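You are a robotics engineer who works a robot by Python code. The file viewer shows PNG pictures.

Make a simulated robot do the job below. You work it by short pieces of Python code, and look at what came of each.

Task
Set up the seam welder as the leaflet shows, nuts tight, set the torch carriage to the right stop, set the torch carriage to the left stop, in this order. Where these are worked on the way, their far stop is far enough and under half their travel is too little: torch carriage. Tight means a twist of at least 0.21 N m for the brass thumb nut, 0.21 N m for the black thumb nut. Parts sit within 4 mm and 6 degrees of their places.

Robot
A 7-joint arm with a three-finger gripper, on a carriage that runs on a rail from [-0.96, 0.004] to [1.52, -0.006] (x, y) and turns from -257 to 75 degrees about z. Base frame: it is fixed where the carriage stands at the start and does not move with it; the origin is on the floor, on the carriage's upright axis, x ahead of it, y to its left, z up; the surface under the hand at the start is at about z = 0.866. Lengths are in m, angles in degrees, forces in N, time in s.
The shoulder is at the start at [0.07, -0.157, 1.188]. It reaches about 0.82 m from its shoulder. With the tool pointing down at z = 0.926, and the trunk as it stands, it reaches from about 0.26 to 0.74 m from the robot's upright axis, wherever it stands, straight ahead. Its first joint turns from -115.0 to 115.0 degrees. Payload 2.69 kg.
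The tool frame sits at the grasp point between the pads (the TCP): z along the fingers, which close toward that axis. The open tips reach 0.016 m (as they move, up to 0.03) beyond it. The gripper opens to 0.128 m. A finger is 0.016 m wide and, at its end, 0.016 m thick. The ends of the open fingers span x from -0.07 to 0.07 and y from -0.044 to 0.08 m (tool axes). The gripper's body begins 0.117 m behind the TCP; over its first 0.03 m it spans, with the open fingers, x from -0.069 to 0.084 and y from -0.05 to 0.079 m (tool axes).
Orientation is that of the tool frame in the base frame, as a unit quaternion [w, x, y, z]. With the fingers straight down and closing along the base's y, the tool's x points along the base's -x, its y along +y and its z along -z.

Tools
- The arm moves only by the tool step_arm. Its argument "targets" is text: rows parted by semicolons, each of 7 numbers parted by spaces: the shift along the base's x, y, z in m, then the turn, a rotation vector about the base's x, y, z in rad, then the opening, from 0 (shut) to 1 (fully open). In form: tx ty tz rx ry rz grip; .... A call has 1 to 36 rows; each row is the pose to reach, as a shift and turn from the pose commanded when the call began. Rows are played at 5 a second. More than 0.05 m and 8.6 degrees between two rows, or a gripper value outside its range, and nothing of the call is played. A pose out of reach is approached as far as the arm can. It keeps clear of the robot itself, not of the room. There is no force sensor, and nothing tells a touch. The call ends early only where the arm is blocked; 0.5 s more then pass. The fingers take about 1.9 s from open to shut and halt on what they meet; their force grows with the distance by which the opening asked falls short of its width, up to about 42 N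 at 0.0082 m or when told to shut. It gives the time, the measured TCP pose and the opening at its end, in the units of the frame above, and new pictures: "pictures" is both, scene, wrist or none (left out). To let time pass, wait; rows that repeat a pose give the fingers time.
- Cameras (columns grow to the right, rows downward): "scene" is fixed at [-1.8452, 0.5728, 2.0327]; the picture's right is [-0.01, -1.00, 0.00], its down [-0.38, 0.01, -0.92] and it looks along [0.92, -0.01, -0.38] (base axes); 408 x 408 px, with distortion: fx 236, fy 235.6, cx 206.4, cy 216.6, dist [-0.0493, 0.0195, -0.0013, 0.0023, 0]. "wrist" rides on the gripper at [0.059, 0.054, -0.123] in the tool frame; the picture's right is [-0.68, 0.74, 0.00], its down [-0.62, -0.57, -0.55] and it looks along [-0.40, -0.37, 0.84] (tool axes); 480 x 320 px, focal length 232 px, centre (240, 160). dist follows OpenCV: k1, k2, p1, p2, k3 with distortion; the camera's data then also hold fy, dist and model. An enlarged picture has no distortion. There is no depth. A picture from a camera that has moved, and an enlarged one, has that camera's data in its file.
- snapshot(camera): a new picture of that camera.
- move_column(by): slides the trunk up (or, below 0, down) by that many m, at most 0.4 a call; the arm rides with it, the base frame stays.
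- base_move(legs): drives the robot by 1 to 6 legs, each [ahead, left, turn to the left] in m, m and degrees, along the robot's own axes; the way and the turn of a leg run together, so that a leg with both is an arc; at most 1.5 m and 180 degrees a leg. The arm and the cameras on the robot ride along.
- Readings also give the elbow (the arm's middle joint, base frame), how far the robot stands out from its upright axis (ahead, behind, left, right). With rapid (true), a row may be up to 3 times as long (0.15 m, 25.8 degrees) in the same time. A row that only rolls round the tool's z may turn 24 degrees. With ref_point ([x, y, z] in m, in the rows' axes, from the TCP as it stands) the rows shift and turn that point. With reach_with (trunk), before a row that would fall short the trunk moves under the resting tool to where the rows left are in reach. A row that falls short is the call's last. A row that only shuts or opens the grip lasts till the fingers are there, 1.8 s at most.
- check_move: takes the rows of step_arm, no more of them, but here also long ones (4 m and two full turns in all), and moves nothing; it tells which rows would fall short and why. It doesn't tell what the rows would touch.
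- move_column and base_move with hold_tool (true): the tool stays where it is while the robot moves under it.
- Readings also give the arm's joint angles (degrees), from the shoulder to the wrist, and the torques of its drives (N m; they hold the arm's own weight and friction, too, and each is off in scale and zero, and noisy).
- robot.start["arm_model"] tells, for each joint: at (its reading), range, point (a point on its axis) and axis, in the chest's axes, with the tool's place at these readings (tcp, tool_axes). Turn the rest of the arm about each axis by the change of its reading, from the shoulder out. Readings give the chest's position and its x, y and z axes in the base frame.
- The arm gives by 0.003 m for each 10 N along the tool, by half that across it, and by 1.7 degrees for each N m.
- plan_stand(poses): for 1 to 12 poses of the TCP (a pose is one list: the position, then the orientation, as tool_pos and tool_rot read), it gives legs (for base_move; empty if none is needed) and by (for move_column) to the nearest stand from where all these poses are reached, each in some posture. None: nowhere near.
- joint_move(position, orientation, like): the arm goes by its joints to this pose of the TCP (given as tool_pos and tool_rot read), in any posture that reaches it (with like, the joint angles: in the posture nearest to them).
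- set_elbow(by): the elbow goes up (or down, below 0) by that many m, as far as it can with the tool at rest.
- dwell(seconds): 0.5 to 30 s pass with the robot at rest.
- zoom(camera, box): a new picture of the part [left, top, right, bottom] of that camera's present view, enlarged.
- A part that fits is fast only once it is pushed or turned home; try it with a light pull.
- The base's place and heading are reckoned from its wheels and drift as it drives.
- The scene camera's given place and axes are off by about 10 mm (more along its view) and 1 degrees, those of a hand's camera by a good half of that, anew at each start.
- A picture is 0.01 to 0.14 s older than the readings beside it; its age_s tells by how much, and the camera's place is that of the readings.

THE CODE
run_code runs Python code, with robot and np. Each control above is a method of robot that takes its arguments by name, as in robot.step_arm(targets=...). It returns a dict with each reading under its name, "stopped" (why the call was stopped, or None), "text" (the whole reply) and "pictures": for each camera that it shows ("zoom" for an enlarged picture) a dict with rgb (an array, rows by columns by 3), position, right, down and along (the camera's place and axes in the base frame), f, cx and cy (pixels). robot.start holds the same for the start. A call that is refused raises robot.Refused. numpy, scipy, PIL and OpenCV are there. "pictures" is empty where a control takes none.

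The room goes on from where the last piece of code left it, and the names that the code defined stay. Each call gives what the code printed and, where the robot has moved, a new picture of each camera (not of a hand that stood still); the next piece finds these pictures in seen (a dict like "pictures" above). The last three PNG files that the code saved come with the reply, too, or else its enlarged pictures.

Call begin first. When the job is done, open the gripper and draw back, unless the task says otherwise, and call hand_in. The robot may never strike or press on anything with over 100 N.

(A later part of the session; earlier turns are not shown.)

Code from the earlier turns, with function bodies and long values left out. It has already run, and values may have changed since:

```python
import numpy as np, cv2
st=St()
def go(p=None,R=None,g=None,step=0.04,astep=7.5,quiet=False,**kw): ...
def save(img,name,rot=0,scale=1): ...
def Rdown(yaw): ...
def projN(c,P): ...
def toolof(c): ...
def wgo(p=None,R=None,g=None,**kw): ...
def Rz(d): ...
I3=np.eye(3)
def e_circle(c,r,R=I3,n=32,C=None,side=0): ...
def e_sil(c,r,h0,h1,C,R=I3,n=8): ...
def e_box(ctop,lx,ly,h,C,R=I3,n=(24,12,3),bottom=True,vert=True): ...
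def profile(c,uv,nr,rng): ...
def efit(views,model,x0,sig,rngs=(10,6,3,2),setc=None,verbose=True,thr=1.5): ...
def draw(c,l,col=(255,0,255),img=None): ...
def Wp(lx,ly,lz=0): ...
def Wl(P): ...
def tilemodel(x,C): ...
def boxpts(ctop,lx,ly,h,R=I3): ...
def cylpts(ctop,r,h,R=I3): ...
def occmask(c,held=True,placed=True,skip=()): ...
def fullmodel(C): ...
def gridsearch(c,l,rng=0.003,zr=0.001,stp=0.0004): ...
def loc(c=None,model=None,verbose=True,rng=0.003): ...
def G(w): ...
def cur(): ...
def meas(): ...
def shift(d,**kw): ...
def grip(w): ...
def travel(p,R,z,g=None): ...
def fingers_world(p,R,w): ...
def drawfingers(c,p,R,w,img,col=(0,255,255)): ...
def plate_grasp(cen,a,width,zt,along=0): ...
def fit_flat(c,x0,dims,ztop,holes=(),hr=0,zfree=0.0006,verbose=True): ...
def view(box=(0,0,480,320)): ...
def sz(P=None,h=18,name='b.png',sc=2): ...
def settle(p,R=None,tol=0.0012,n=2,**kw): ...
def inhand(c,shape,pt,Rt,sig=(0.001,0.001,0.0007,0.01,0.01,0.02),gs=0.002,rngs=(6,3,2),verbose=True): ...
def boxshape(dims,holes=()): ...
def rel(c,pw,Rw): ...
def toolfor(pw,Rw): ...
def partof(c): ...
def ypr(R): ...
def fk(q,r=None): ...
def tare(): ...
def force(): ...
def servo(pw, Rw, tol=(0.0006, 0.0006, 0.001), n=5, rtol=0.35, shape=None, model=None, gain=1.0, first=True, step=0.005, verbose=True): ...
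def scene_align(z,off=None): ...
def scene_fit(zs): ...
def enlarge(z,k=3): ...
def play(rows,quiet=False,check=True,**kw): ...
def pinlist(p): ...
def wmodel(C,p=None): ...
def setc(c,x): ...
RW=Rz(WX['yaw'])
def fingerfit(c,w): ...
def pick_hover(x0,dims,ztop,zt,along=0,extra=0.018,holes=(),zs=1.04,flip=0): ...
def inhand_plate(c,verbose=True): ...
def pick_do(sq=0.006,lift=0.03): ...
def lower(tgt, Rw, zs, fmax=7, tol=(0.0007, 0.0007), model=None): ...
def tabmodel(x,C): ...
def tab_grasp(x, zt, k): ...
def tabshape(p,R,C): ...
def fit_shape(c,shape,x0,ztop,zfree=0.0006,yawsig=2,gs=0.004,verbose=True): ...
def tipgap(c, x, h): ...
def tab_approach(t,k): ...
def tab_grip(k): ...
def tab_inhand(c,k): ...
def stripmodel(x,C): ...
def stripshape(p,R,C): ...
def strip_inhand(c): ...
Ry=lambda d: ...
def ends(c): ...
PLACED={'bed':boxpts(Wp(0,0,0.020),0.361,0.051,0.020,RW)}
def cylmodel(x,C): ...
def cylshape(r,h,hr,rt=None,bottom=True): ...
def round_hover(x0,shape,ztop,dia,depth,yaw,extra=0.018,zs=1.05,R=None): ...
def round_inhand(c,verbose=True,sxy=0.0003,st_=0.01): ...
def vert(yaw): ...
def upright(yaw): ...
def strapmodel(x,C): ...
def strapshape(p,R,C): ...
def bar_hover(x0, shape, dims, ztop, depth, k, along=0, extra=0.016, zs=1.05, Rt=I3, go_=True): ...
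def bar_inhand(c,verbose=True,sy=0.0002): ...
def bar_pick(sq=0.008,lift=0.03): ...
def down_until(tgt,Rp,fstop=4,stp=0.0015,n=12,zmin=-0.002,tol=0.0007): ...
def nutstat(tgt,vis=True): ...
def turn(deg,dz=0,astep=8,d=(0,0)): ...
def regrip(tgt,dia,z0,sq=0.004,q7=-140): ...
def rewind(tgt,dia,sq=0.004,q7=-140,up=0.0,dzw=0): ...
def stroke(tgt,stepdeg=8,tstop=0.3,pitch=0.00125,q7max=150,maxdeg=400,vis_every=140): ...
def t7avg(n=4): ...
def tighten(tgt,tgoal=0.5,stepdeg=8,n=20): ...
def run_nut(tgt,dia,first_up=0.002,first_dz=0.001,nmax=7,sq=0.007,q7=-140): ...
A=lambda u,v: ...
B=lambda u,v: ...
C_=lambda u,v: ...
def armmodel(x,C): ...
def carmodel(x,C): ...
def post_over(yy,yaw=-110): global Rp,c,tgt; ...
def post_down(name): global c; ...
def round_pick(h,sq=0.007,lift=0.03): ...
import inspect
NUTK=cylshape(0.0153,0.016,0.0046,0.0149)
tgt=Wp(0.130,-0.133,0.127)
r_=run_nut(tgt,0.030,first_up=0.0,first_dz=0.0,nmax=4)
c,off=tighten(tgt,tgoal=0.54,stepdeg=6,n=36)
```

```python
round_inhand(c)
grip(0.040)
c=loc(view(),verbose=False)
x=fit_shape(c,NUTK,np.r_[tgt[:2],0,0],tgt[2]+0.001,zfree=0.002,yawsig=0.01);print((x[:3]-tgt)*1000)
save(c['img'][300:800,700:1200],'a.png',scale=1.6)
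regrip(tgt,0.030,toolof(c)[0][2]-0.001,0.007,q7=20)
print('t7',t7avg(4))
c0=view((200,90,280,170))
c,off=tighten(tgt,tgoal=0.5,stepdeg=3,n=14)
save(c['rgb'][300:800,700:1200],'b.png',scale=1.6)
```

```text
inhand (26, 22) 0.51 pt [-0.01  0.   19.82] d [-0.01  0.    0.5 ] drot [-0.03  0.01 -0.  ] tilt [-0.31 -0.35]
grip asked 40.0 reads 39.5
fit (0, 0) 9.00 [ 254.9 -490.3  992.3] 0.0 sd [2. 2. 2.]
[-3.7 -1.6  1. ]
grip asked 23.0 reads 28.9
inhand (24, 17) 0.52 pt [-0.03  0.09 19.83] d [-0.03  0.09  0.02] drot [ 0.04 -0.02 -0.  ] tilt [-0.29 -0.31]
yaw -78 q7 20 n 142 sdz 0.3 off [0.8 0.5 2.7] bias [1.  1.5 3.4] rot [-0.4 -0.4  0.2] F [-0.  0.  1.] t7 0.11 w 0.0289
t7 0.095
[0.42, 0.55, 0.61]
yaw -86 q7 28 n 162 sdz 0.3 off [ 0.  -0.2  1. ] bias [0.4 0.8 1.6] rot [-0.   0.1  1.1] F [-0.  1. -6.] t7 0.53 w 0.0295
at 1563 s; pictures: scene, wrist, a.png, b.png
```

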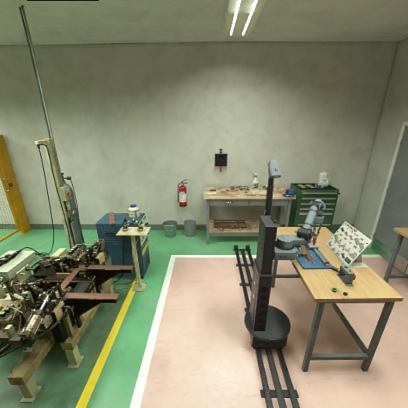

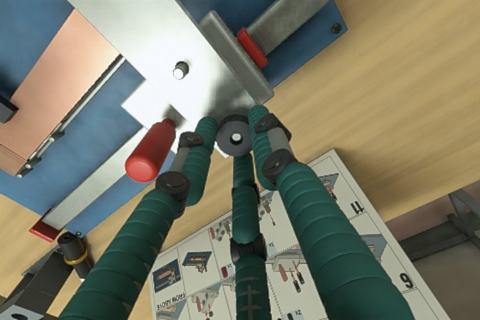

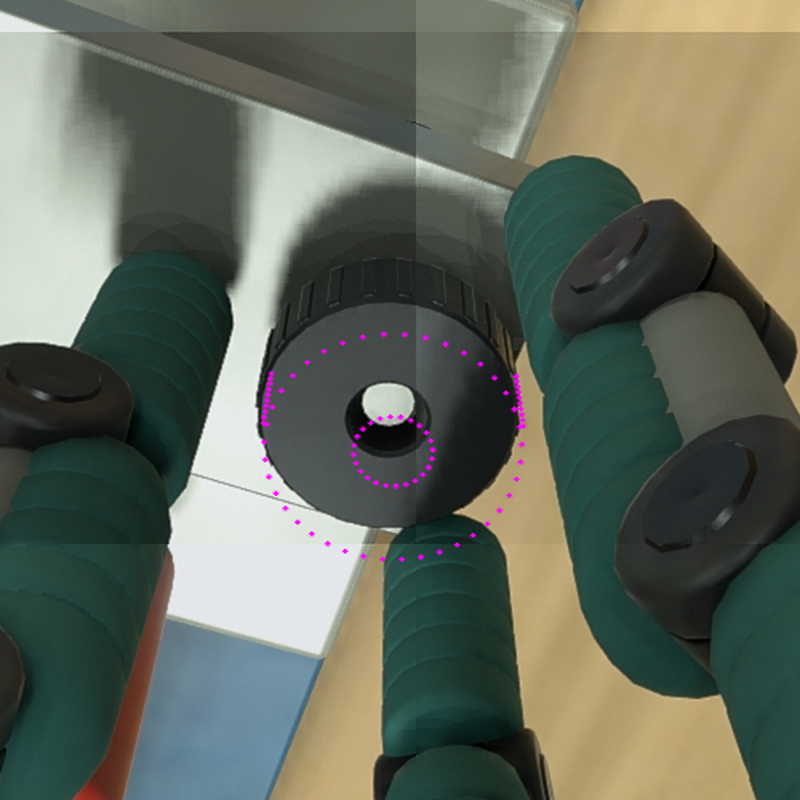

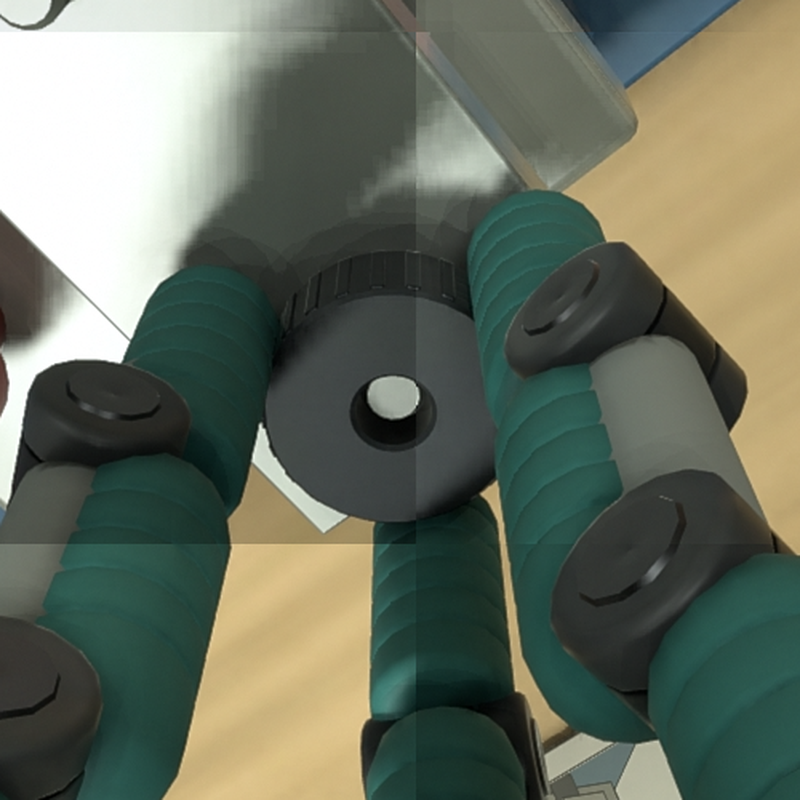

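```python
grip(0.042);st.held=None
shift([0,0,0.04],step=0.01)
PLACED['nutKB']=cylpts(tgt+[0,0,0.001],0.0153,0.017,I3)
round_hover((-0.4593,-0.4355),NUTK,0.865,0.030,0.010,-60,zs=1.08)
```

```text
grip asked 42.0 reads 41.7
t 1571.6 pos [-0.4579, -0.4336, 0.9428] err [0.0012 0.0033 0.0037] [ 0.1 -0.2 -0.1] w 0.0595 q [72.4, -41.6, 39.2, 101.4, -11.9, 46.3, -73.1] stop None
fit (68, 55) 0.43 [-459.  -434.5  865.1] 0.0 sd [0.13 0.27 0.55]
settle meas [-459.  -433.7  902.2] err [0.1 0.8 0.9] cmd-p [ 0.  -0.1 -1.4] q [75.2, -45.2, 45.5, 100.3, -10.1, 39.9, -70.7] tq [-0.23, 0.08, -13.75, -4.23, 0.02, -0.14, 0.11]
fit (71, 55) 0.42 [-459.5 -434.7  864.9] 0.0 sd [0.14 0.26 0.52]
at 1575 s; pictures: scene, wrist, a.png
```

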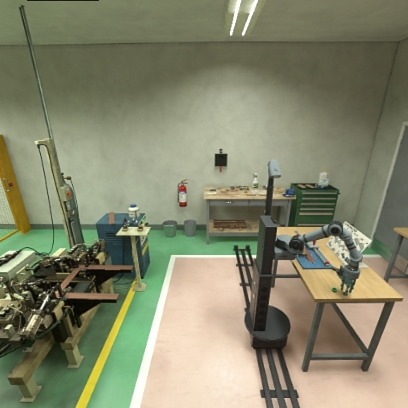

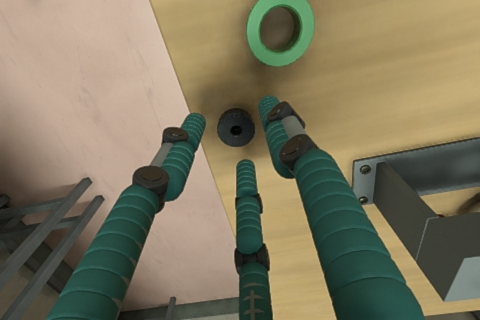

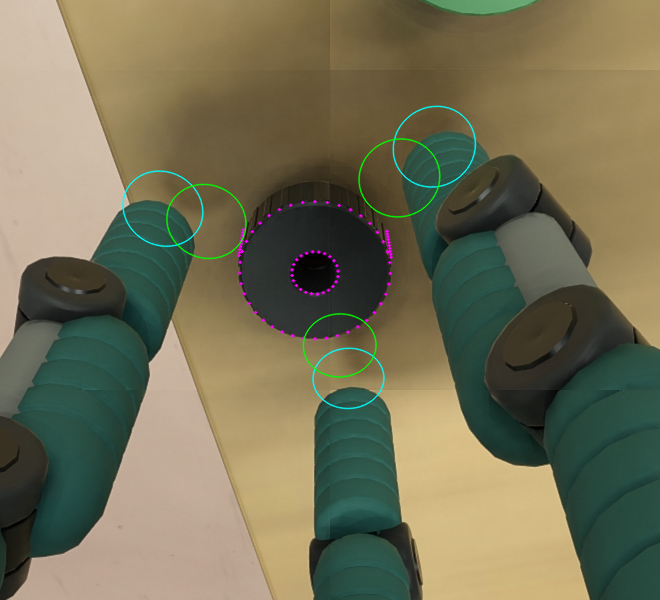

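```python
round_pick(0.016,sq=0.007)
Rp=upright(80)
tgt=Wp(0.130,-0.075,0.127)
p,R=toolfor(tgt+[0,0,0.04],Rp)
travel(p,R,1.08)
c=loc(view())
m=fullmodel(c['position'])
img=draw(c,m)
save(img[100:900,550:1500],'a.png')
print(st.r['chest position'])
```

```text
settle meas [-458.9 -435.   883.8] err [ 0.7 -0.3 -0.3] cmd-p [ 0.4 -0.6 -1.4] q [75.0, -45.2, 48.3, 100.1, -9.3, 37.0, -69.7] tq [-0.2, 0.03, -13.76, -3.6, 0.02, -0.09, 0.12]
F [-0.  1.  1.]
fit (76, 47) 0.80 [-459.9 -435.1  864.3] 0.0 sd [0.14 0.36 0.75]
d [-1.0192 -0.2178 -0.3609]
grip asked 35.0 reads 34.4
grip asked 23.0 reads 29.0
inhand (36, 28) 0.42 pt [ 0.09 -0.13 19.21] d [ 0.09 -0.13 -0.29] drot [0.01 0.03 0.  ] tilt [-0.03  0.01]
w 0.029
t 1588.8 pos [0.2585, -0.4285, 1.0517] err [-0.0004  0.0022  0.0012] [-0.1  0.2  0.2] w 0.029 q [2.8, -63.8, 38.3, 72.9, -23.5, 81.6, -132.7] stop None
loc (136, 133) 0.09 p [ 259.1 -428.2 1051.7] v-m [ 0.7 -0.   0.3] [-0.02 -0.05 -0.01] v-c [0.4 2.4 1.1] [-0.11  0.2   0.16] sd [0.34 0.29 0.3 ]
[-0.1115, 0.0011, 1.1795]
at 1589 s; pictures: scene, wrist, b.png, a.png
```

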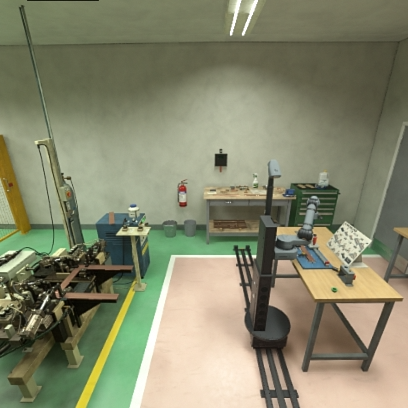

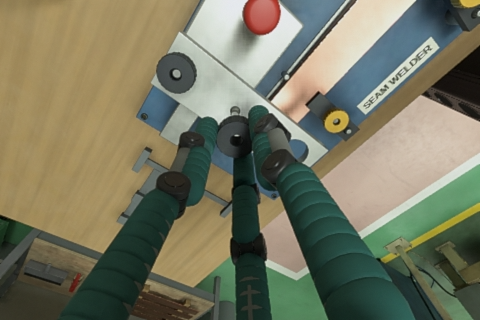

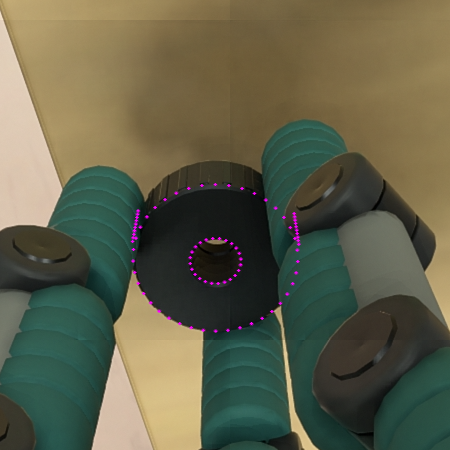

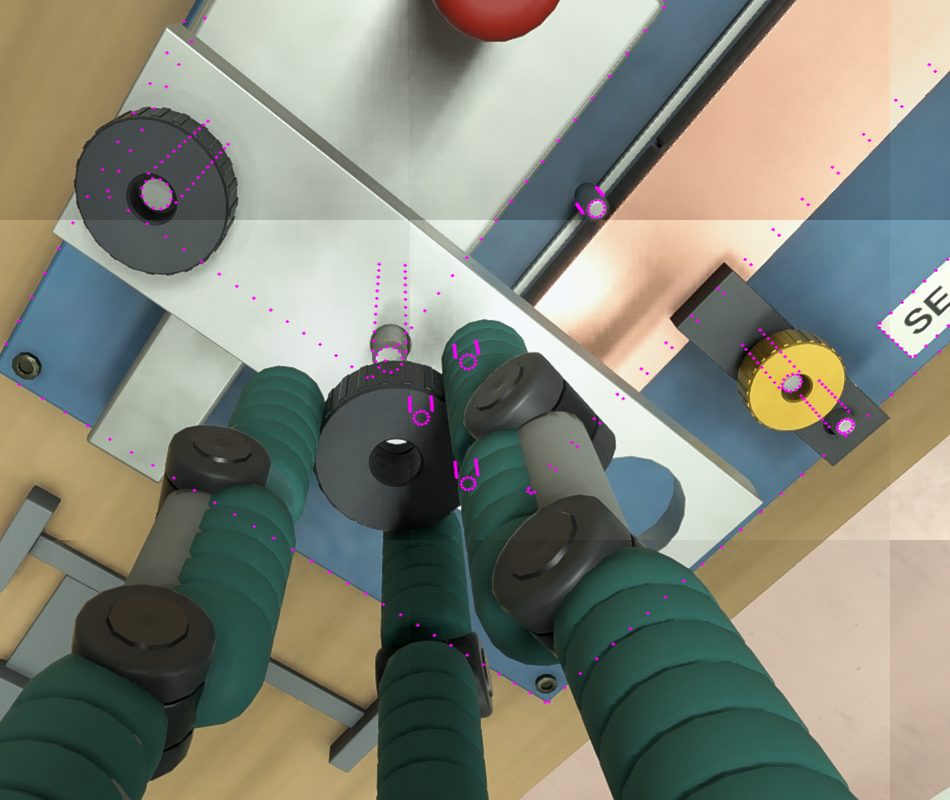

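```python
st.bias=np.array([0.0005,0.0015,0.0015]);st.Rb=I3
c=servo(tgt+[0,0,0.017],Rp)
round_inhand(c)
tare()
c=down_until(tgt,Rp,fstop=4,n=11)
save(c['rgb'][200:800,650:1400],'a.png')
```

```text
servo 135 sd [0.3 0.3 0.3] off [ 0.42 -0.33  0.47] [-0.11  0.19  0.15] bias [1.  1.2 2. ] F [-1.  0. -4.]
inhand (26, 21) 0.47 pt [-0.1  -0.06 17.89] d [-0.1  -0.06 -1.31] drot [-0.07  0.06 -0.  ] tilt [-0.09 -0.06]
 servo 135 sd [0.3 0.3 0.3] off [ 0.47 -0.16 16.49] [-0.16  0.28  0.16] bias [1.1 1.2 1.2] F [ 0.  0. -0.]
 servo 134 sd [0.3 0.2 0.3] off [ 0.46 -0.21 15.25] [-0.15  0.28  0.16] bias [1.1 1.1 1.4] F [ 0.  0. -0.]
 servo 134 sd [0.3 0.3 0.3] off [ 0.62 -0.33 13.67] [-0.16  0.27  0.16] bias [1.2 1.  1.4] F [0. 0. 0.]
 servo 127 sd [0.3 0.2 0.3] off [ 0.73 -0.31 11.87] [-0.15  0.29  0.17] bias [1.3 1.  1.1] F [-0.  0.  0.]
 servo 124 sd [0.3 0.3 0.3] off [-0.42  0.21  9.8 ] [-0.15  0.27  0.17] bias [0.9 1.5 0.5] F [ 0.  0. -0.]
 servo 127 sd [0.3 0.2 0.3] off [-0.43  0.16  8.52] [-0.16  0.27  0.16] bias [0.9 1.5 0.7] F [0. 0. 0.]
 servo 134 sd [0.2 0.2 0.3] off [-0.34  0.16  7.3 ] [-0.15  0.26  0.16] bias [1.  1.5 1. ] F [ 0. -0. -0.]
 servo 133 sd [0.3 0.3 0.3] off [-0.07  0.12  6.37] [-0.11  0.17  0.22] bias [1.2 1.4 1.6] F [ 3. -0.  1.]
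 servo 132 sd [0.2 0.3 0.3] off [-0.06  0.1   6.33] [-0.12  0.16  0.22] bias [1.2 1.4 3. ] F [ 2. -0.  6.]
at 1601 s; pictures: scene, wrist, a.png
```

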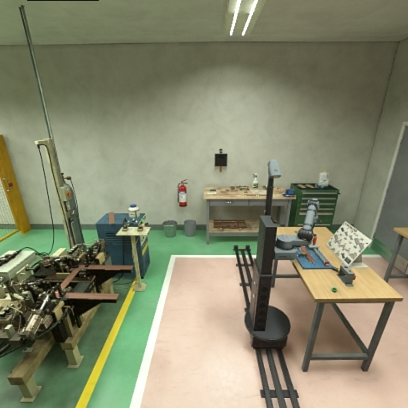

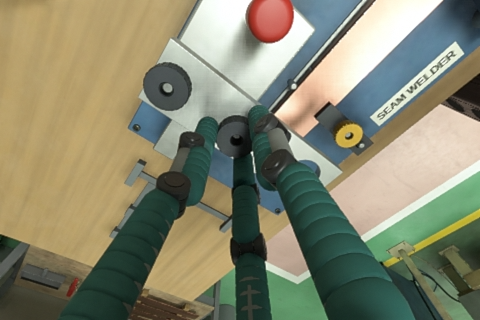

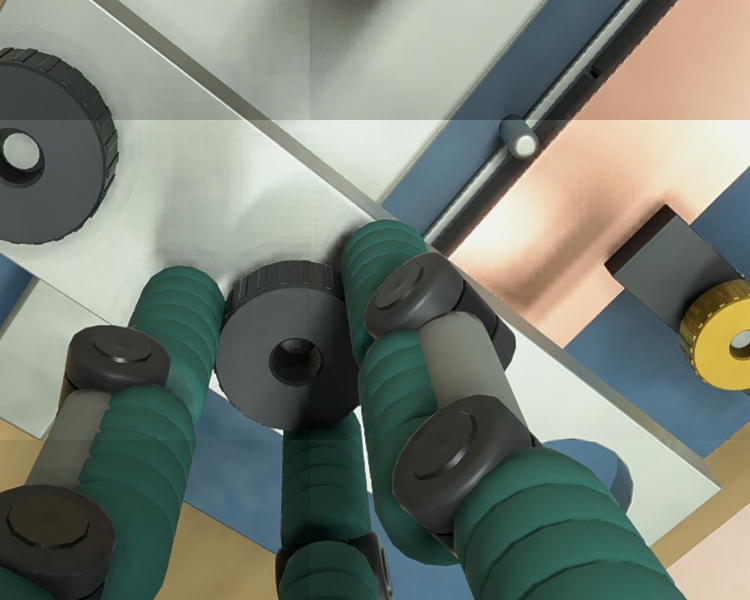

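```python
shift([0,0,0.0008])
r_=stroke(tgt,8,tstop=0.32)
if not r_: r_=run_nut(tgt,0.030,first_up=0.0015,first_dz=0.001,nmax=6)
print(r_)
c,off=nutstat(tgt)
save(c['rgb'][100:900,550:1500],'a.png',scale=0.8)
```

```text
yaw -64 q7 13 n 199 sdz 0.2 off [-0.2 -0.4  5.8] bias [1.2 1.1 2. ] rot [0.2 0.1 0.1] F [-2.  2.  0.] t7 0.09 w 0.029
t7 mean 0.15 max 0.21 280
grip asked 40.0 reads 40.1
grip asked 23.0 reads 29.1
inhand (26, 19) 0.53 pt [-0.02  0.   17.87] d [-0.02  0.   -0.03] drot [ 0.    0.04 -0.  ] tilt [-0.13 -0.06]
yaw 89 q7 -139 n 141 sdz 0.3 off [-0.3  0.2  5.6] bias [0.2 1.6 0.9] rot [-0.2  0.3  0.5] F [ 0.  0. -0.] t7 0.14 w 0.0291
yaw 168 q7 140 n 253 sdz 0.2 off [-0.2 -0.1  4.8] bias [0.2 1.3 0.9] rot [ 0.  -0.2  0.2] F [-1.  1. -8.] t7 0.07 w 0.0288
t7 mean 0.14 max 0.19 288
grip asked 40.0 reads 39.8
grip asked 23.0 reads 29.4
inhand (26, 21) 0.39 pt [-0.06 -0.01 17.91] d [-0.06 -0.01  0.04] drot [-0.06  0.05  0.  ] tilt [-0.18 -0.12]
yaw 89 q7 -139 n 144 sdz 0.3 off [-0.4  0.   4.8] bias [-0.1  1.3  2.2] rot [-0.  -0.1  0.1] F [-0. -0. -1.] t7 0.09 w 0.0294
yaw 168 q7 140 n 250 sdz 0.2 off [-0.1 -0.2  3.9] bias [0.3 1.2 2.1] rot [ 0.1 -0.1  0. ] F [-2.  1. -2.] t7 0.11 w 0.0302
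t7 mean 0.14 max 0.21 288
grip asked 40.0 reads 40.0
grip asked 23.0 reads 28.9
inhand (23, 19) 0.41 pt [-0.06 -0.02 17.48] d [-0.06 -0.02 -0.43] drot [-0.05  0.05 -0.  ] tilt [-0.23 -0.17]
yaw 89 q7 -139 n 148 sdz 0.3 off [-0.2  0.1  3.7] bias [0.1 1.5 1.5] rot [-0.2 -0.   0.3] F [-1.  3. -1.] t7 0.08 w 0.0289
yaw 168 q7 141 n 254 sdz 0.2 off [-0.1 -0.1  2.8] bias [0.3 1.3 1.5] rot [ 0.1 -0.  -0.1] F [-3.  2. -5.] t7 0.09 w 0.0289
t7 mean 0.14 max 0.19 288
grip asked 40.0 reads 39.8
grip asked 23.0 reads 29.2
inhand (28, 21) 0.55 pt [-0.08  0.02 17.68] d [-0.08  0.02  0.2 ] drot [-0.07  0.03  0.  ] tilt [-0.26 -0.24]
yaw 89 q7 -139 n 142 sdz 0.3 off [-0.4  0.   2.6] bias [-0.   1.4  1.5] rot [-0.1 -0.2  0.1] F [-0. -0. -0.] t7 0.1 w 0.0292
yaw 169 q7 140 n 240 sdz 0.2 off [-0.2 -0.1  2. ] bias [0.2 1.4 1.9] rot [-0.1 -0.2  0. ] F [ 0.  0. -1.] t7 0.03 w 0.0289
t7 mean 0.16 max 0.22 288
grip asked 40.0 reads 40.3
grip asked 23.0 reads 29.9
inhand (29, 23) 0.39 pt [-0.08  0.07 18.37] d [-0.08  0.07  0.7 ] drot [-0.06  0.03  0.  ] tilt [-0.29 -0.3 ]
yaw 89 q7 -140 n 148 sdz 0.3 off [-0.3  0.2  1.5] bias [ 1.2 -0.   1.5] rot [0.  0.1 0. ] F [-0. -0. -0.] t7 0.07 w 0.0299
t7 [0.22, 0.27, 0.24, 0.27, 0.28, 0.29, 0.29, 0.39] after 64
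yaw 25 q7 -75 n 85 sdz 0.4 off [-0.2 -0.1  1.2] bias [ 1.1 -0.3  1.2] rot [-0.1 -0.1  0.2] F [ 3. -2. -3.] t7 0.27 w 0.0297
True
yaw 25 q7 -75 n 79 sdz 0.5 off [-0.2 -0.1  1.1] bias [ 1.1 -0.3  1.1] rot [-0.1 -0.1  0.1] F [ 3. -2. -3.] t7 0.19 w 0.0297
at 1781 s; pictures: scene, wrist, a.png
```

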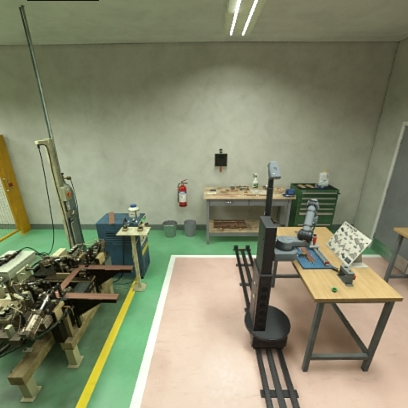

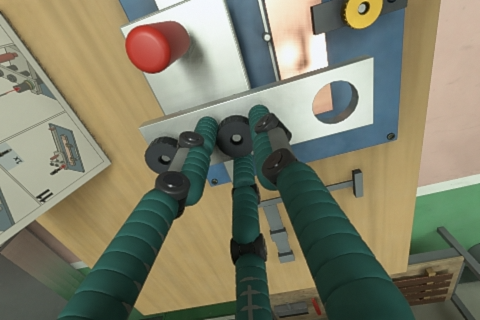

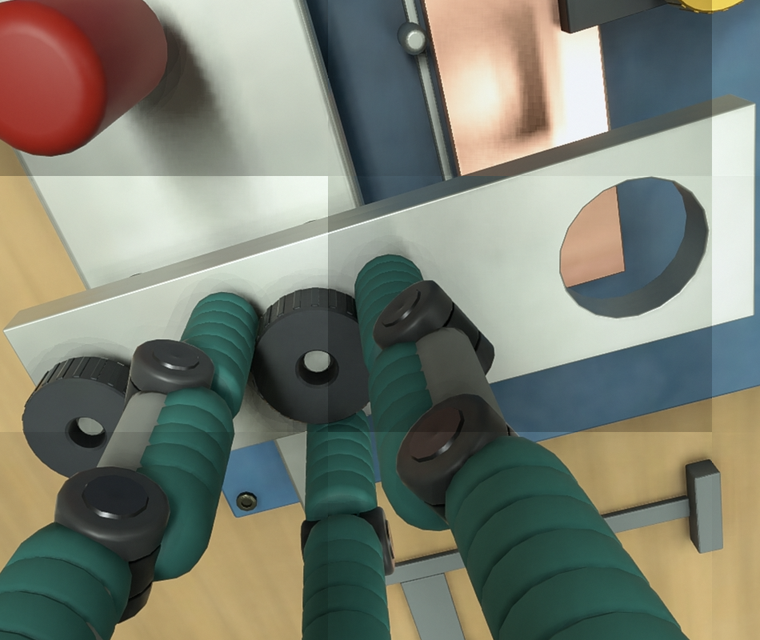

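```python
c,off=tighten(tgt,tgoal=0.54,stepdeg=6,n=36)
save(c['rgb'][100:900,550:1500],'a.png',scale=0.8)
```

```text
[0.25, 0.15, 0.26, 0.2, 0.28, 0.33, 0.34, 0.27, 0.38, 0.4, 0.38, 0.39, 0.33, 0.39, 0.47, 0.45, 0.44, 0.49, 0.45, 0.52, 0.76]
yaw -100 q7 50 n 248 sdz 0.2 off [-0.4  0.   1.4] bias [1.  0.1 1.4] rot [-0.2  0.1  1.3] F [ 0. -3. -5.] t7 0.79 w 0.0291
at 1825 s; pictures: scene, wrist, a.png
```

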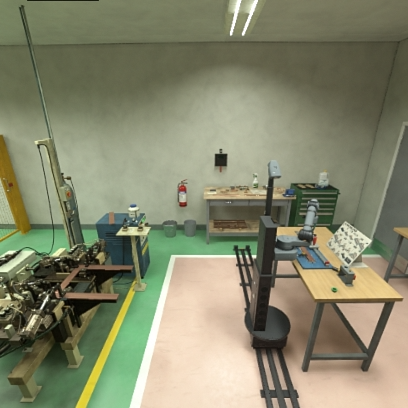

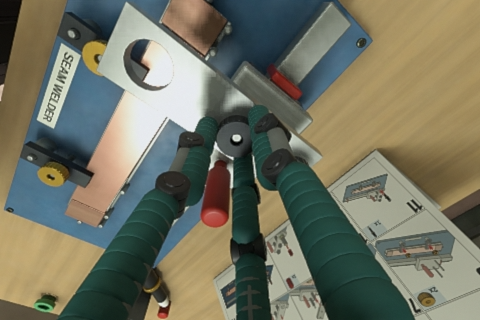

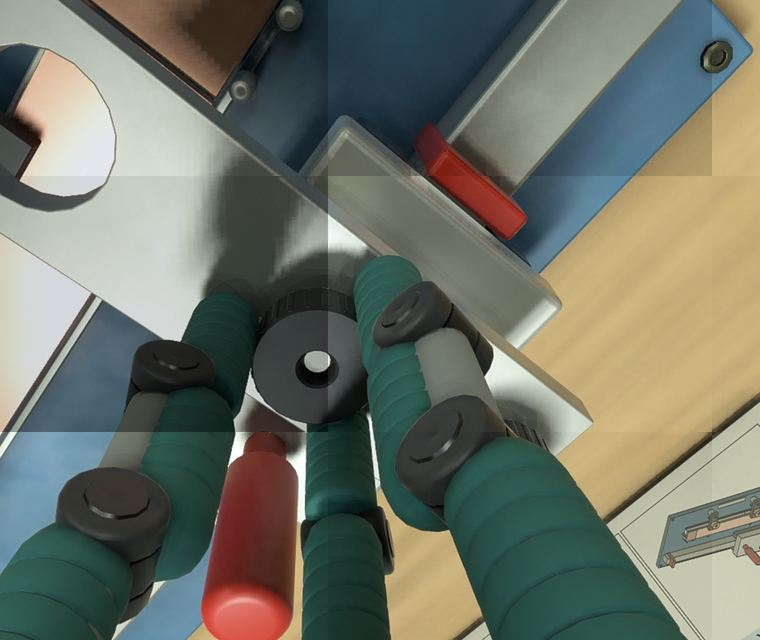

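```python
grip(0.042);st.held=None
shift([0,0,0.04],step=0.01)
PLACED['nutKF']=cylpts(tgt+[0,0,0.001],0.0153,0.017,I3)
go(g=G(0.07),quiet=True)
cs=[]
for yaw,off in ((-100,[0,0.05,0]),(-20,[0,0.05,0]),(60,[0,0.05,0])):
    p=Wp(0.130,0.0,0.111)+[0,0,0.085]
    wgo(p,Rdown(yaw),quiet=True)
    c=loc(view());cs.append(c)
```

```text
grip asked 42.0 reads 41.4
loc (354, 330) 0.16 p [ 259.2 -353.5 1061.2] v-m [ 0.4  0.4 -0. ] [ 0.15 -0.01  0.06] v-c [0.  2.2 0.9] [ 0.06 -0.08  0.23] sd [0.21 0.31 0.24]
loc (149, 133) 0.22 p [ 260.2 -355.2 1062.3] v-m [-0.7 -0.2  0.3] [-0.02  0.06  0.06] v-c [1.  0.5 1.9] [ 0.3  -0.11  0.15] sd [0.36 0.32 0.29]
loc (99, 99) 0.14 p [ 260.4 -354.3 1061.9] v-m [ 1.6 -1.   1.2] [-0.04 -0.04  0.02] v-c [1.3 1.4 1.5] [0.   0.11 0.18] sd [0.36 0.38 0.27]
at 1836 s; pictures: scene, wrist, 10174_zoom.png, 10175_zoom.png, 10176_zoom.png
```

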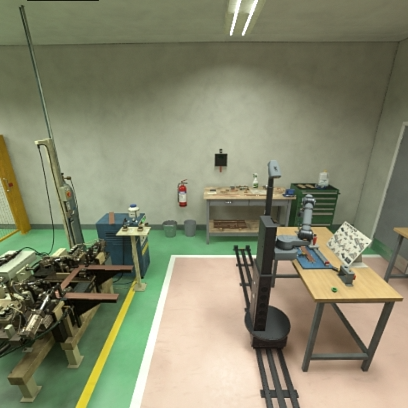

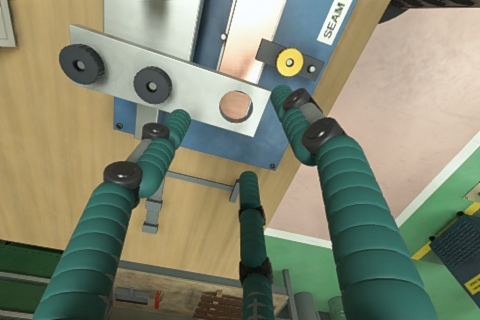

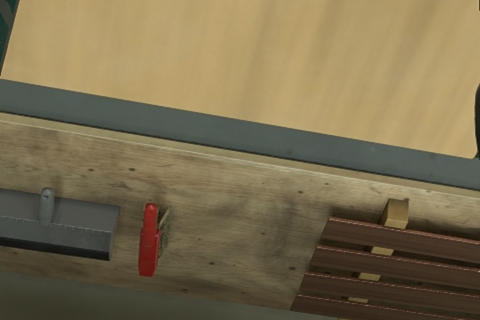

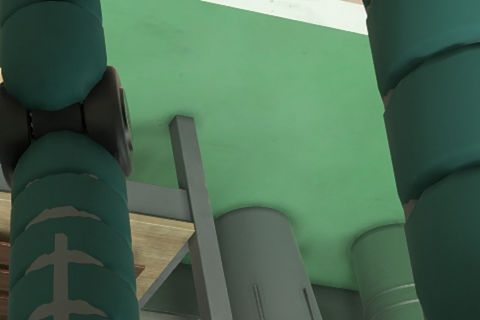

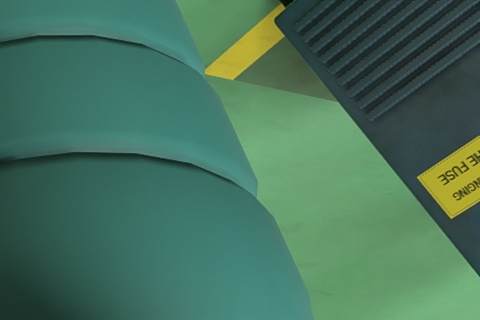

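```python
for c in cs: c['occ2']=occmask(c,placed=False)
def am(x,C): return e_box(Wp(x[0],x[1],x[2]),0.1756,0.0495,0.0116,C,RW@Rz(x[3]),n=(36,12,2),vert=False)+e_circle(Wp(x[4],x[5],x[2]),x[6],I3,n=48)
x=efit(cs,am,np.r_[0.1291,-0.0603,0.1103,-90,0.129,0.0005,0.0165],[0.002,0.002,0.002,1,0.002,0.002,0.001],rngs=(6,4,2))
print(x,efit.sd,efit.info)
ims=[]
for c in cs:
    img=draw(c,am(x,c['position']));u=projN(c,np.array([Wp(x[4],x[5],x[2])]))[0].astype(int)
    ims.append(img[max(0,u[1]-200):u[1]+200,u[0]-200:u[0]+200])
save(np.concatenate(ims,1),'a.png')
```

```text
edges 447 inl 389 med 0.44
[  0.1305  -0.0604   0.1107 -90.7506   0.1312   0.0005   0.0165] [0.0001 0.0001 0.0002 0.0623 0.0001 0.0001 0.0001] (447, 389, 0.4366942122019398)
at 1836 s; pictures: a.png
```

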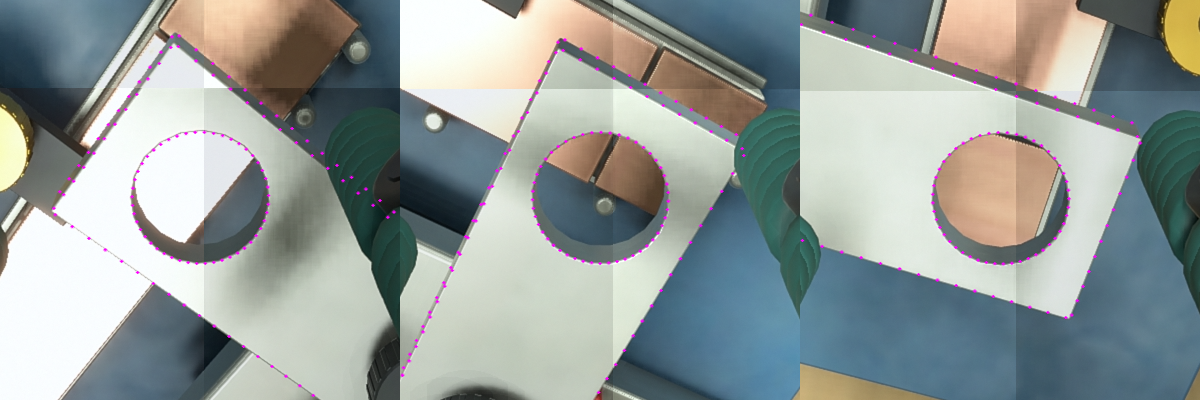

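```python
HOLE=Wp(x[4],x[5],x[2]);ARMX=x.copy()
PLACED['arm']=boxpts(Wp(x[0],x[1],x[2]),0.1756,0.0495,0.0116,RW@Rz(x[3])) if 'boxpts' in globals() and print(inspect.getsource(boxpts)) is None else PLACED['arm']
BUSH=cylshape(0.0206,0.008,0.0124,0.0204)
round_hover((-0.4163,-0.3734),BUSH,0.8697,0.041,0.007,-60,zs=1.08)
```

```text
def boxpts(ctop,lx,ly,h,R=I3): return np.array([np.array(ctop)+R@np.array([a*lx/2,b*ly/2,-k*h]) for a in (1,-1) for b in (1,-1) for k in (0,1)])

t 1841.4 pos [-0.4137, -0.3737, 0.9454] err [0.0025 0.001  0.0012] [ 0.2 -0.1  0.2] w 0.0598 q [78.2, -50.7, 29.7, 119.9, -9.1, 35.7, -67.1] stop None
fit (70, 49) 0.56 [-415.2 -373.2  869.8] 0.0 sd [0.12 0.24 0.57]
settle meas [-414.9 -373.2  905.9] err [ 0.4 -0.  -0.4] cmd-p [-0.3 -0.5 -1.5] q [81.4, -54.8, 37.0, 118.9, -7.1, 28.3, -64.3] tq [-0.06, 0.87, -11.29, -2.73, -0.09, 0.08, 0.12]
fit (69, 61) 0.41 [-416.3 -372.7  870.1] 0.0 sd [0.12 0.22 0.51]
at 1845 s; pictures: scene, wrist, a.png
```

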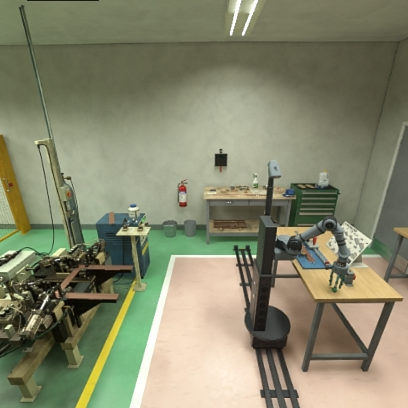

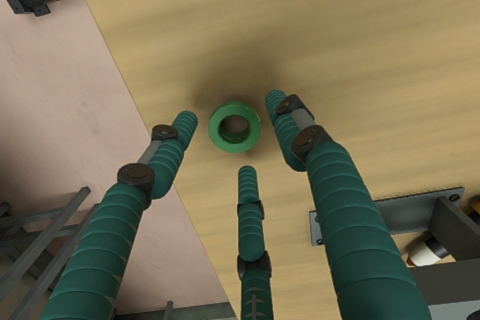

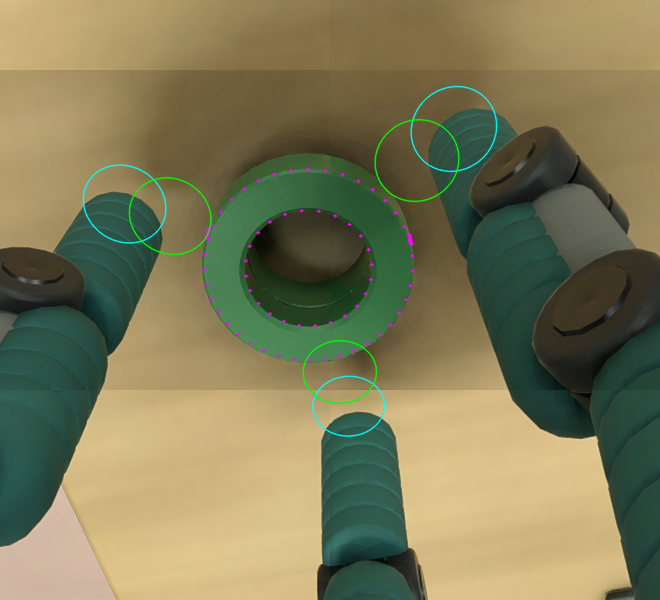

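```python
round_pick(0.021,sq=0.005)
Rp=upright(-60)
tgtB=HOLE+[0,0,0.009]
p,R=toolfor(tgtB+[0,0,0.045],Rp)
travel(p,R,1.08)
c=loc(view())
img=draw(c,am(ARMX,c['position']))
save(img[100:900,550:1500],'a.png')
sz(partof(c)[0],0.06,'s.png',6)
```

```text
settle meas [-417.4 -373.2  893.4] err [-1.  -0.5  0.8] cmd-p [-0.3 -0.8 -0.4] q [81.6, -54.7, 39.4, 118.5, -6.4, 25.9, -64.0] tq [-0.34, 0.8, -12.14, -3.15, -0.02, 0.11, 0.1]
F [-0. -0. -1.]
fit (70, 56) 0.25 [-416.4 -372.7  871.1] 0.0 sd [0.1  0.25 0.59]
d [0.8148 0.7331 0.1773]
grip asked 46.0 reads 45.2
grip asked 36.0 reads 40.4
inhand (30, 19) 0.52 pt [ 0.17 -0.01 23.5 ] d [ 0.17 -0.01  1.19] drot [0.12 0.01 0.  ] tilt [-0.01  0.12]
w 0.0404
t 1857.3 pos [0.2612, -0.3512, 1.0576] err [0.0008 0.0042 0.0051] [ 0.1 -0.1  0.2] w 0.0404 q [-0.4, -69.6, 29.3, 87.0, -20.7, 75.1, 18.4] stop None
loc (287, 280) 0.23 p [ 260.7 -351.2 1057.5] v-m [-0.6 -0.1 -0.1] [0.04 0.05 0.11] v-c [0.3 4.1 4.9] [ 0.13 -0.06  0.27] sd [0.26 0.32 0.24]
Traceback (most recent call last):
  File "code135", line 9, in <module>
    sz(partof(c)[0],0.06,'s.png',6)
    ~~^^^^^^^^^^^^^^^^^^^^^^^^^^^^^
  File "code37", line 6, in sz
    u,v=proj(S0,P);z=zm([u-h,v-h,u+h,v+h],'scene')
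                     ~~^^^^^^^^^^^^^^^^^^^^^^^^^^^
  File "code3", line 55, in zm
    def zm(box,cam='wrist'): return robot.zoom(camera=cam,box=[int(round(b)) for b in box])['pictures']['zoom']
                                    ~~~~~~~~~~^^^^^^^^^^^^^^^^^^^^^^^^^^^^^^^^^^^^^^^^^^^^^
Refused: the box must be [left, top, right, bottom]
at 1858 s; pictures: scene, wrist, b.png, a.png
```

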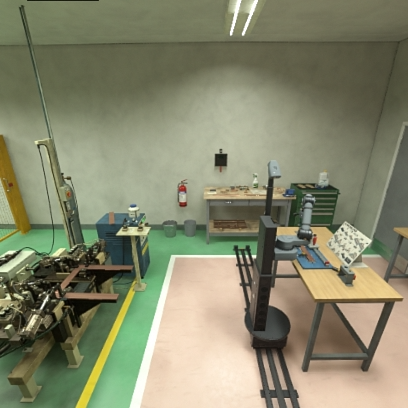

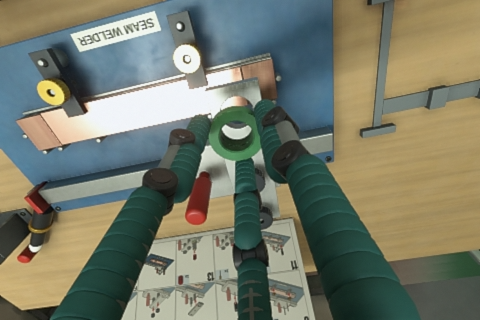

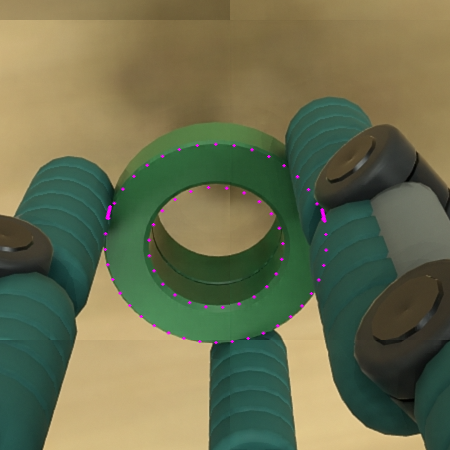

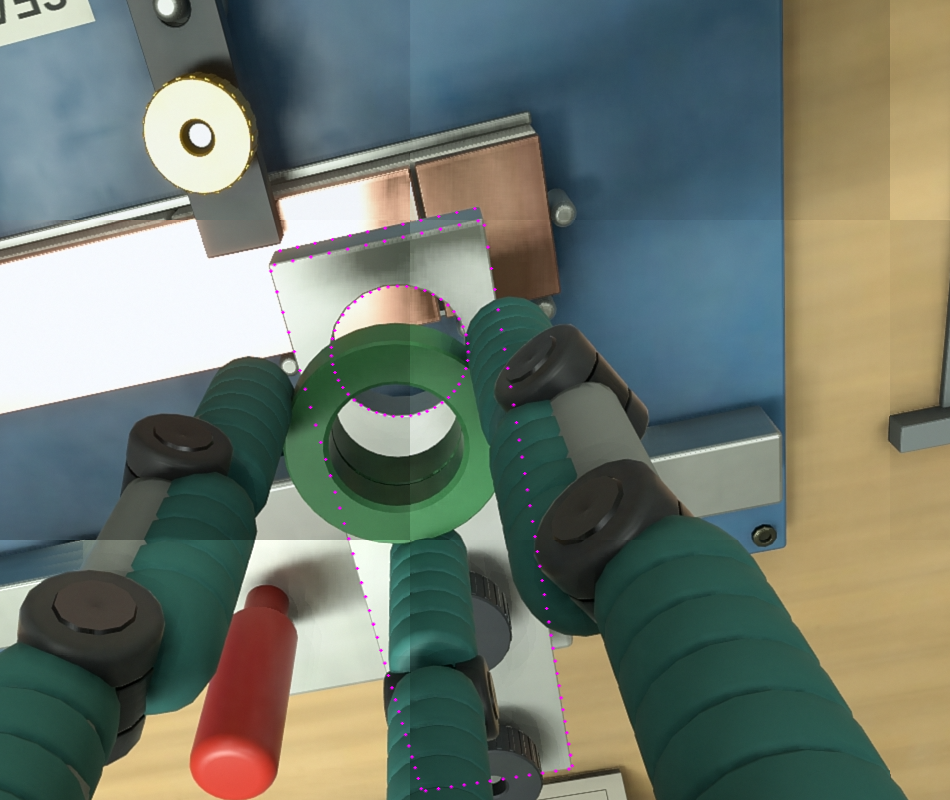

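```python
st.bias=np.array([0.0003,0.002,0.003]);st.Rb=I3
c=servo(tgtB+[0,0,0.018],Rp,tol=(0.0005,0.0005,0.001),rtol=0.3)
tare()
c=down_until(tgtB,Rp,fstop=4,n=16,tol=0.0005)
round_inhand(c)
save(c['rgb'][200:800,650:1400],'a.png')
```

```text
servo 243 sd [0.2 0.3 0.2] off [ 1.18 -1.19 -0.85] [ 0.17 -0.04  0.28] bias [1.5 0.7 2.2] F [-1.  0. -5.]
 servo 252 sd [0.2 0.3 0.2] off [-0.36  0.47 -0.08] [ 0.14 -0.04  0.28] bias [1.1 1.2 2.1] F [-1.  0. -5.]
 servo 246 sd [0.2 0.3 0.2] off [-0.31  0.36 15.83] [ 0.17 -0.03  0.27] bias [1.2 1.1 1.5] F [-0. -0. -1.]
 servo 234 sd [0.2 0.3 0.2] off [-0.28  0.35 14.71] [ 0.17 -0.02  0.28] bias [1.2 1.1 1.9] F [ 0. -0. -1.]
 servo 235 sd [0.2 0.3 0.2] off [-0.26  0.33 13.21] [ 0.17 -0.03  0.28] bias [1.2 1.1 1.9] F [ 0. -0. -0.]
 servo 237 sd [0.2 0.3 0.2] off [-0.24  0.25 12.12] [ 0.18 -0.03  0.28] bias [1.2 1.  2.3] F [ 0. -0. -1.]
 servo 235 sd [0.2 0.3 0.2] off [-1.    0.11 11.02] [ 0.18 -0.06  0.27] bias [0.5 0.8 2.7] F [ 1. -1.  1.]
 servo 234 sd [0.2 0.3 0.2] off [-0.01  0.1   9.94] [ 0.19 -0.02  0.28] bias [0.5 0.8 3.1] F [ 0. -0. -1.]
 servo 230 sd [0.2 0.3 0.2] off [-0.06 -0.68  7.64] [ 0.19 -0.03  0.27] bias [0.4 0.1 2.3] F [0. 0. 0.]
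 servo 230 sd [0.2 0.3 0.2] off [-0.13  0.28  6.54] [ 0.18 -0.03  0.27] bias [0.3 0.3 2.7] F [ 0. -0. -0.]
 servo 229 sd [0.2 0.3 0.2] off [-0.14  0.23  4.47] [ 0.18 -0.03  0.27] bias [0.3 0.3 2.1] F [-0. -0. -0.]
 servo 230 sd [0.2 0.3 0.2] off [-0.15  0.16  2.41] [ 0.18 -0.03  0.27] bias [0.3 0.2 1.6] F [-0. -0. -1.]
 servo 229 sd [0.2 0.3 0.2] off [0.7  0.24 1.45] [ 0.16 -0.05  0.28] bias [1.2 0.3 2.1] F [-0. -0. -1.]
 servo 229 sd [0.2 0.3 0.2] off [-0.29 -0.    1.22] [ 0.17 -0.13  0.29] bias [0.8 0.1 3.4] F [ 1. -0.  3.]
 servo 236 sd [0.2 0.3 0.2] off [-0.34 -0.06  1.2 ] [ 0.17 -0.12  0.28] bias [0.8 0.  4.8] F [ 1. -0.  6.]
inhand (22, 19) 0.31 pt [ 0.11 -0.03 23.31] d [ 0.11 -0.03 -0.19] drot [ 0.09 -0.05 -0.  ] tilt [0.04 0.21]
at 1875 s; pictures: scene, wrist, a.png
```

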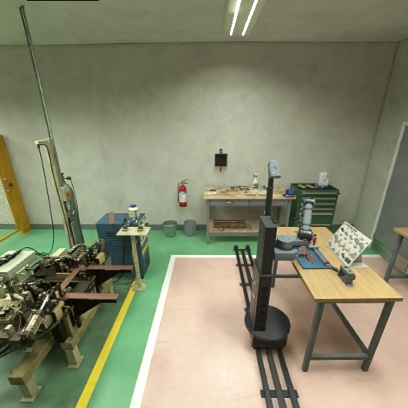

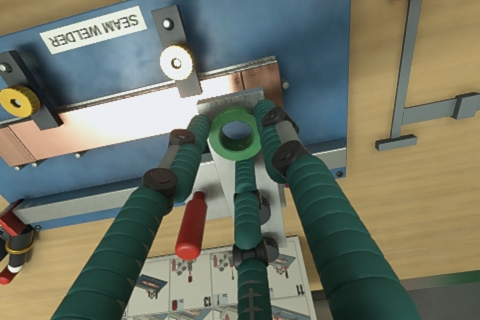

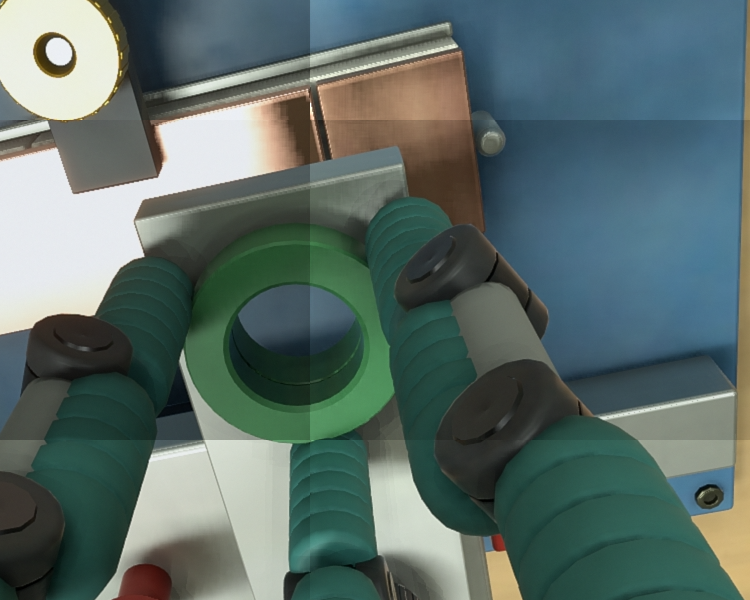

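```python
shift([0,0,0.0015]);grip(0.053);st.held=None
shift([0,0,0.05],step=0.01)
go(g=G(0.07),quiet=True)
cs=[]
for yaw in (-60,-140,20):
    wgo(HOLE+[0,0,0.085],Rdown(yaw),quiet=True)
    c=loc(view());cs.append(c)
for c in cs: c['occ2']=occmask(c,placed=False)
def bm(x,C): 
    p=Wp(x[0],x[1],x[2]);return e_circle(p,x[3],I3,48)+e_circle(p,x[4],I3,36)+e_sil(p,0.0206,-0.009,-0.001,C,n=6)+e_circle(p-[0,0,x[6]],x[5],I3,36,C,-1)
x=efit(cs,bm,np.r_[0.1312,0.0005,0.1207,0.0204,0.0132,0.0124,0.022],[0.002,0.002,0.002,0.001,0.001,0.001,0.002],rngs=(6,4,2))
print(x,efit.sd,efit.info)
ims=[]
for c in cs:
    img=draw(c,bm(x,c['position']));u=projN(c,np.array([Wp(x[0],x[1],x[2])]))[0].astype(int)
    ims.append(img[max(0,u[1]-150):u[1]+150,u[0]-150:u[0]+150])
save(np.concatenate(ims,1),'a.png',scale=1.6)
```

```text
grip asked 53.0 reads 52.4
loc (324, 306) 0.30 p [ 261.2 -355.7 1060.8] v-m [ 0.3 -0.1  0.9] [0.05 0.06 0.11] v-c [ 0.9 -0.5  0.7] [ 0.29 -0.21  0.27] sd [0.27 0.33 0.27]
loc (267, 248) 0.17 p [ 260.6 -354.5 1062.5] v-m [ 1.2 -1.1  0.6] [0.   0.07 0.07] v-c [0.2 0.7 2.5] [-0.03 -0.19  0.21] sd [0.23 0.3  0.26]
loc (132, 126) 0.18 p [ 262.8 -355.3 1061.3] v-m [ 0.7 -0.4 -1. ] [0.   0.07 0.06] v-c [ 2.4 -0.1  1.3] [0.12 0.09 0.1 ] sd [0.24 0.32 0.28]
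edges 305 inl 245 med 0.46
[0.1307 0.0006 0.1217 0.0205 0.0134 0.0126 0.0219] [0.0001 0.0001 0.0002 0.0001 0.0001 0.0003 0.0011] (305, 245, 0.4596728724484158)
at 1887 s; pictures: scene, wrist, a.png
```

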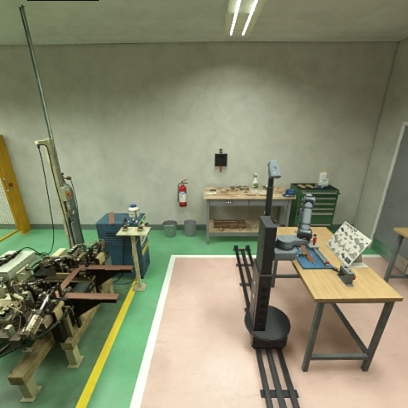

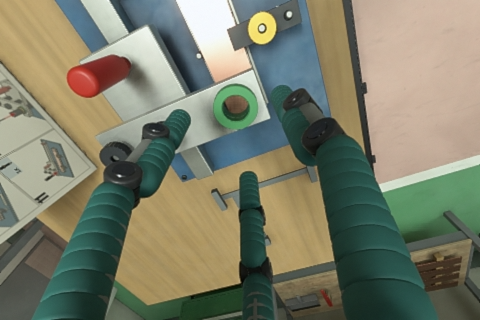

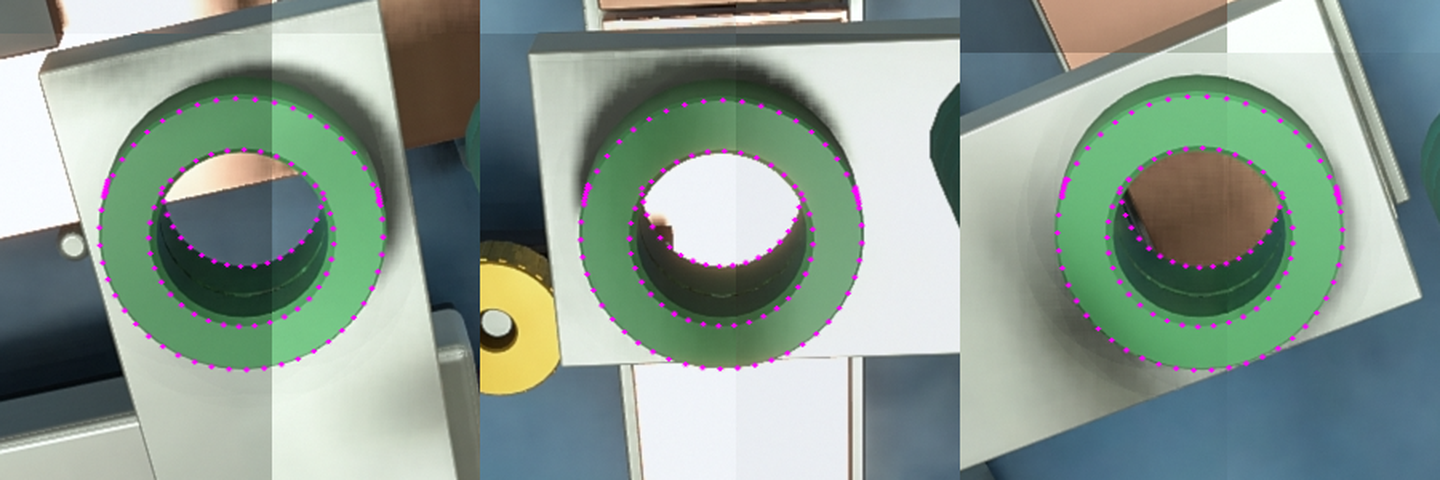

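```python
BUSHP=Wp(x[0],x[1],0.1212)
PLACED['bush']=cylpts(BUSHP,0.0206,0.010,I3)
wgo(np.r_[0.20,-0.50,1.10],Rdown(-47),g=1.0)
c=view()
save(c['rgb'],'a.png',scale=0.7)
```

```text
t 1889.7 pos [0.1999, -0.4977, 1.1017] err [-0.0004  0.0025  0.0017] [ 0.3  0.  -0. ] w 0.1274 q [-1.4, -46.3, 32.4, 70.4, -27.3, 92.3, -23.0] stop None
at 1890 s; pictures: scene, wrist, a.png
```

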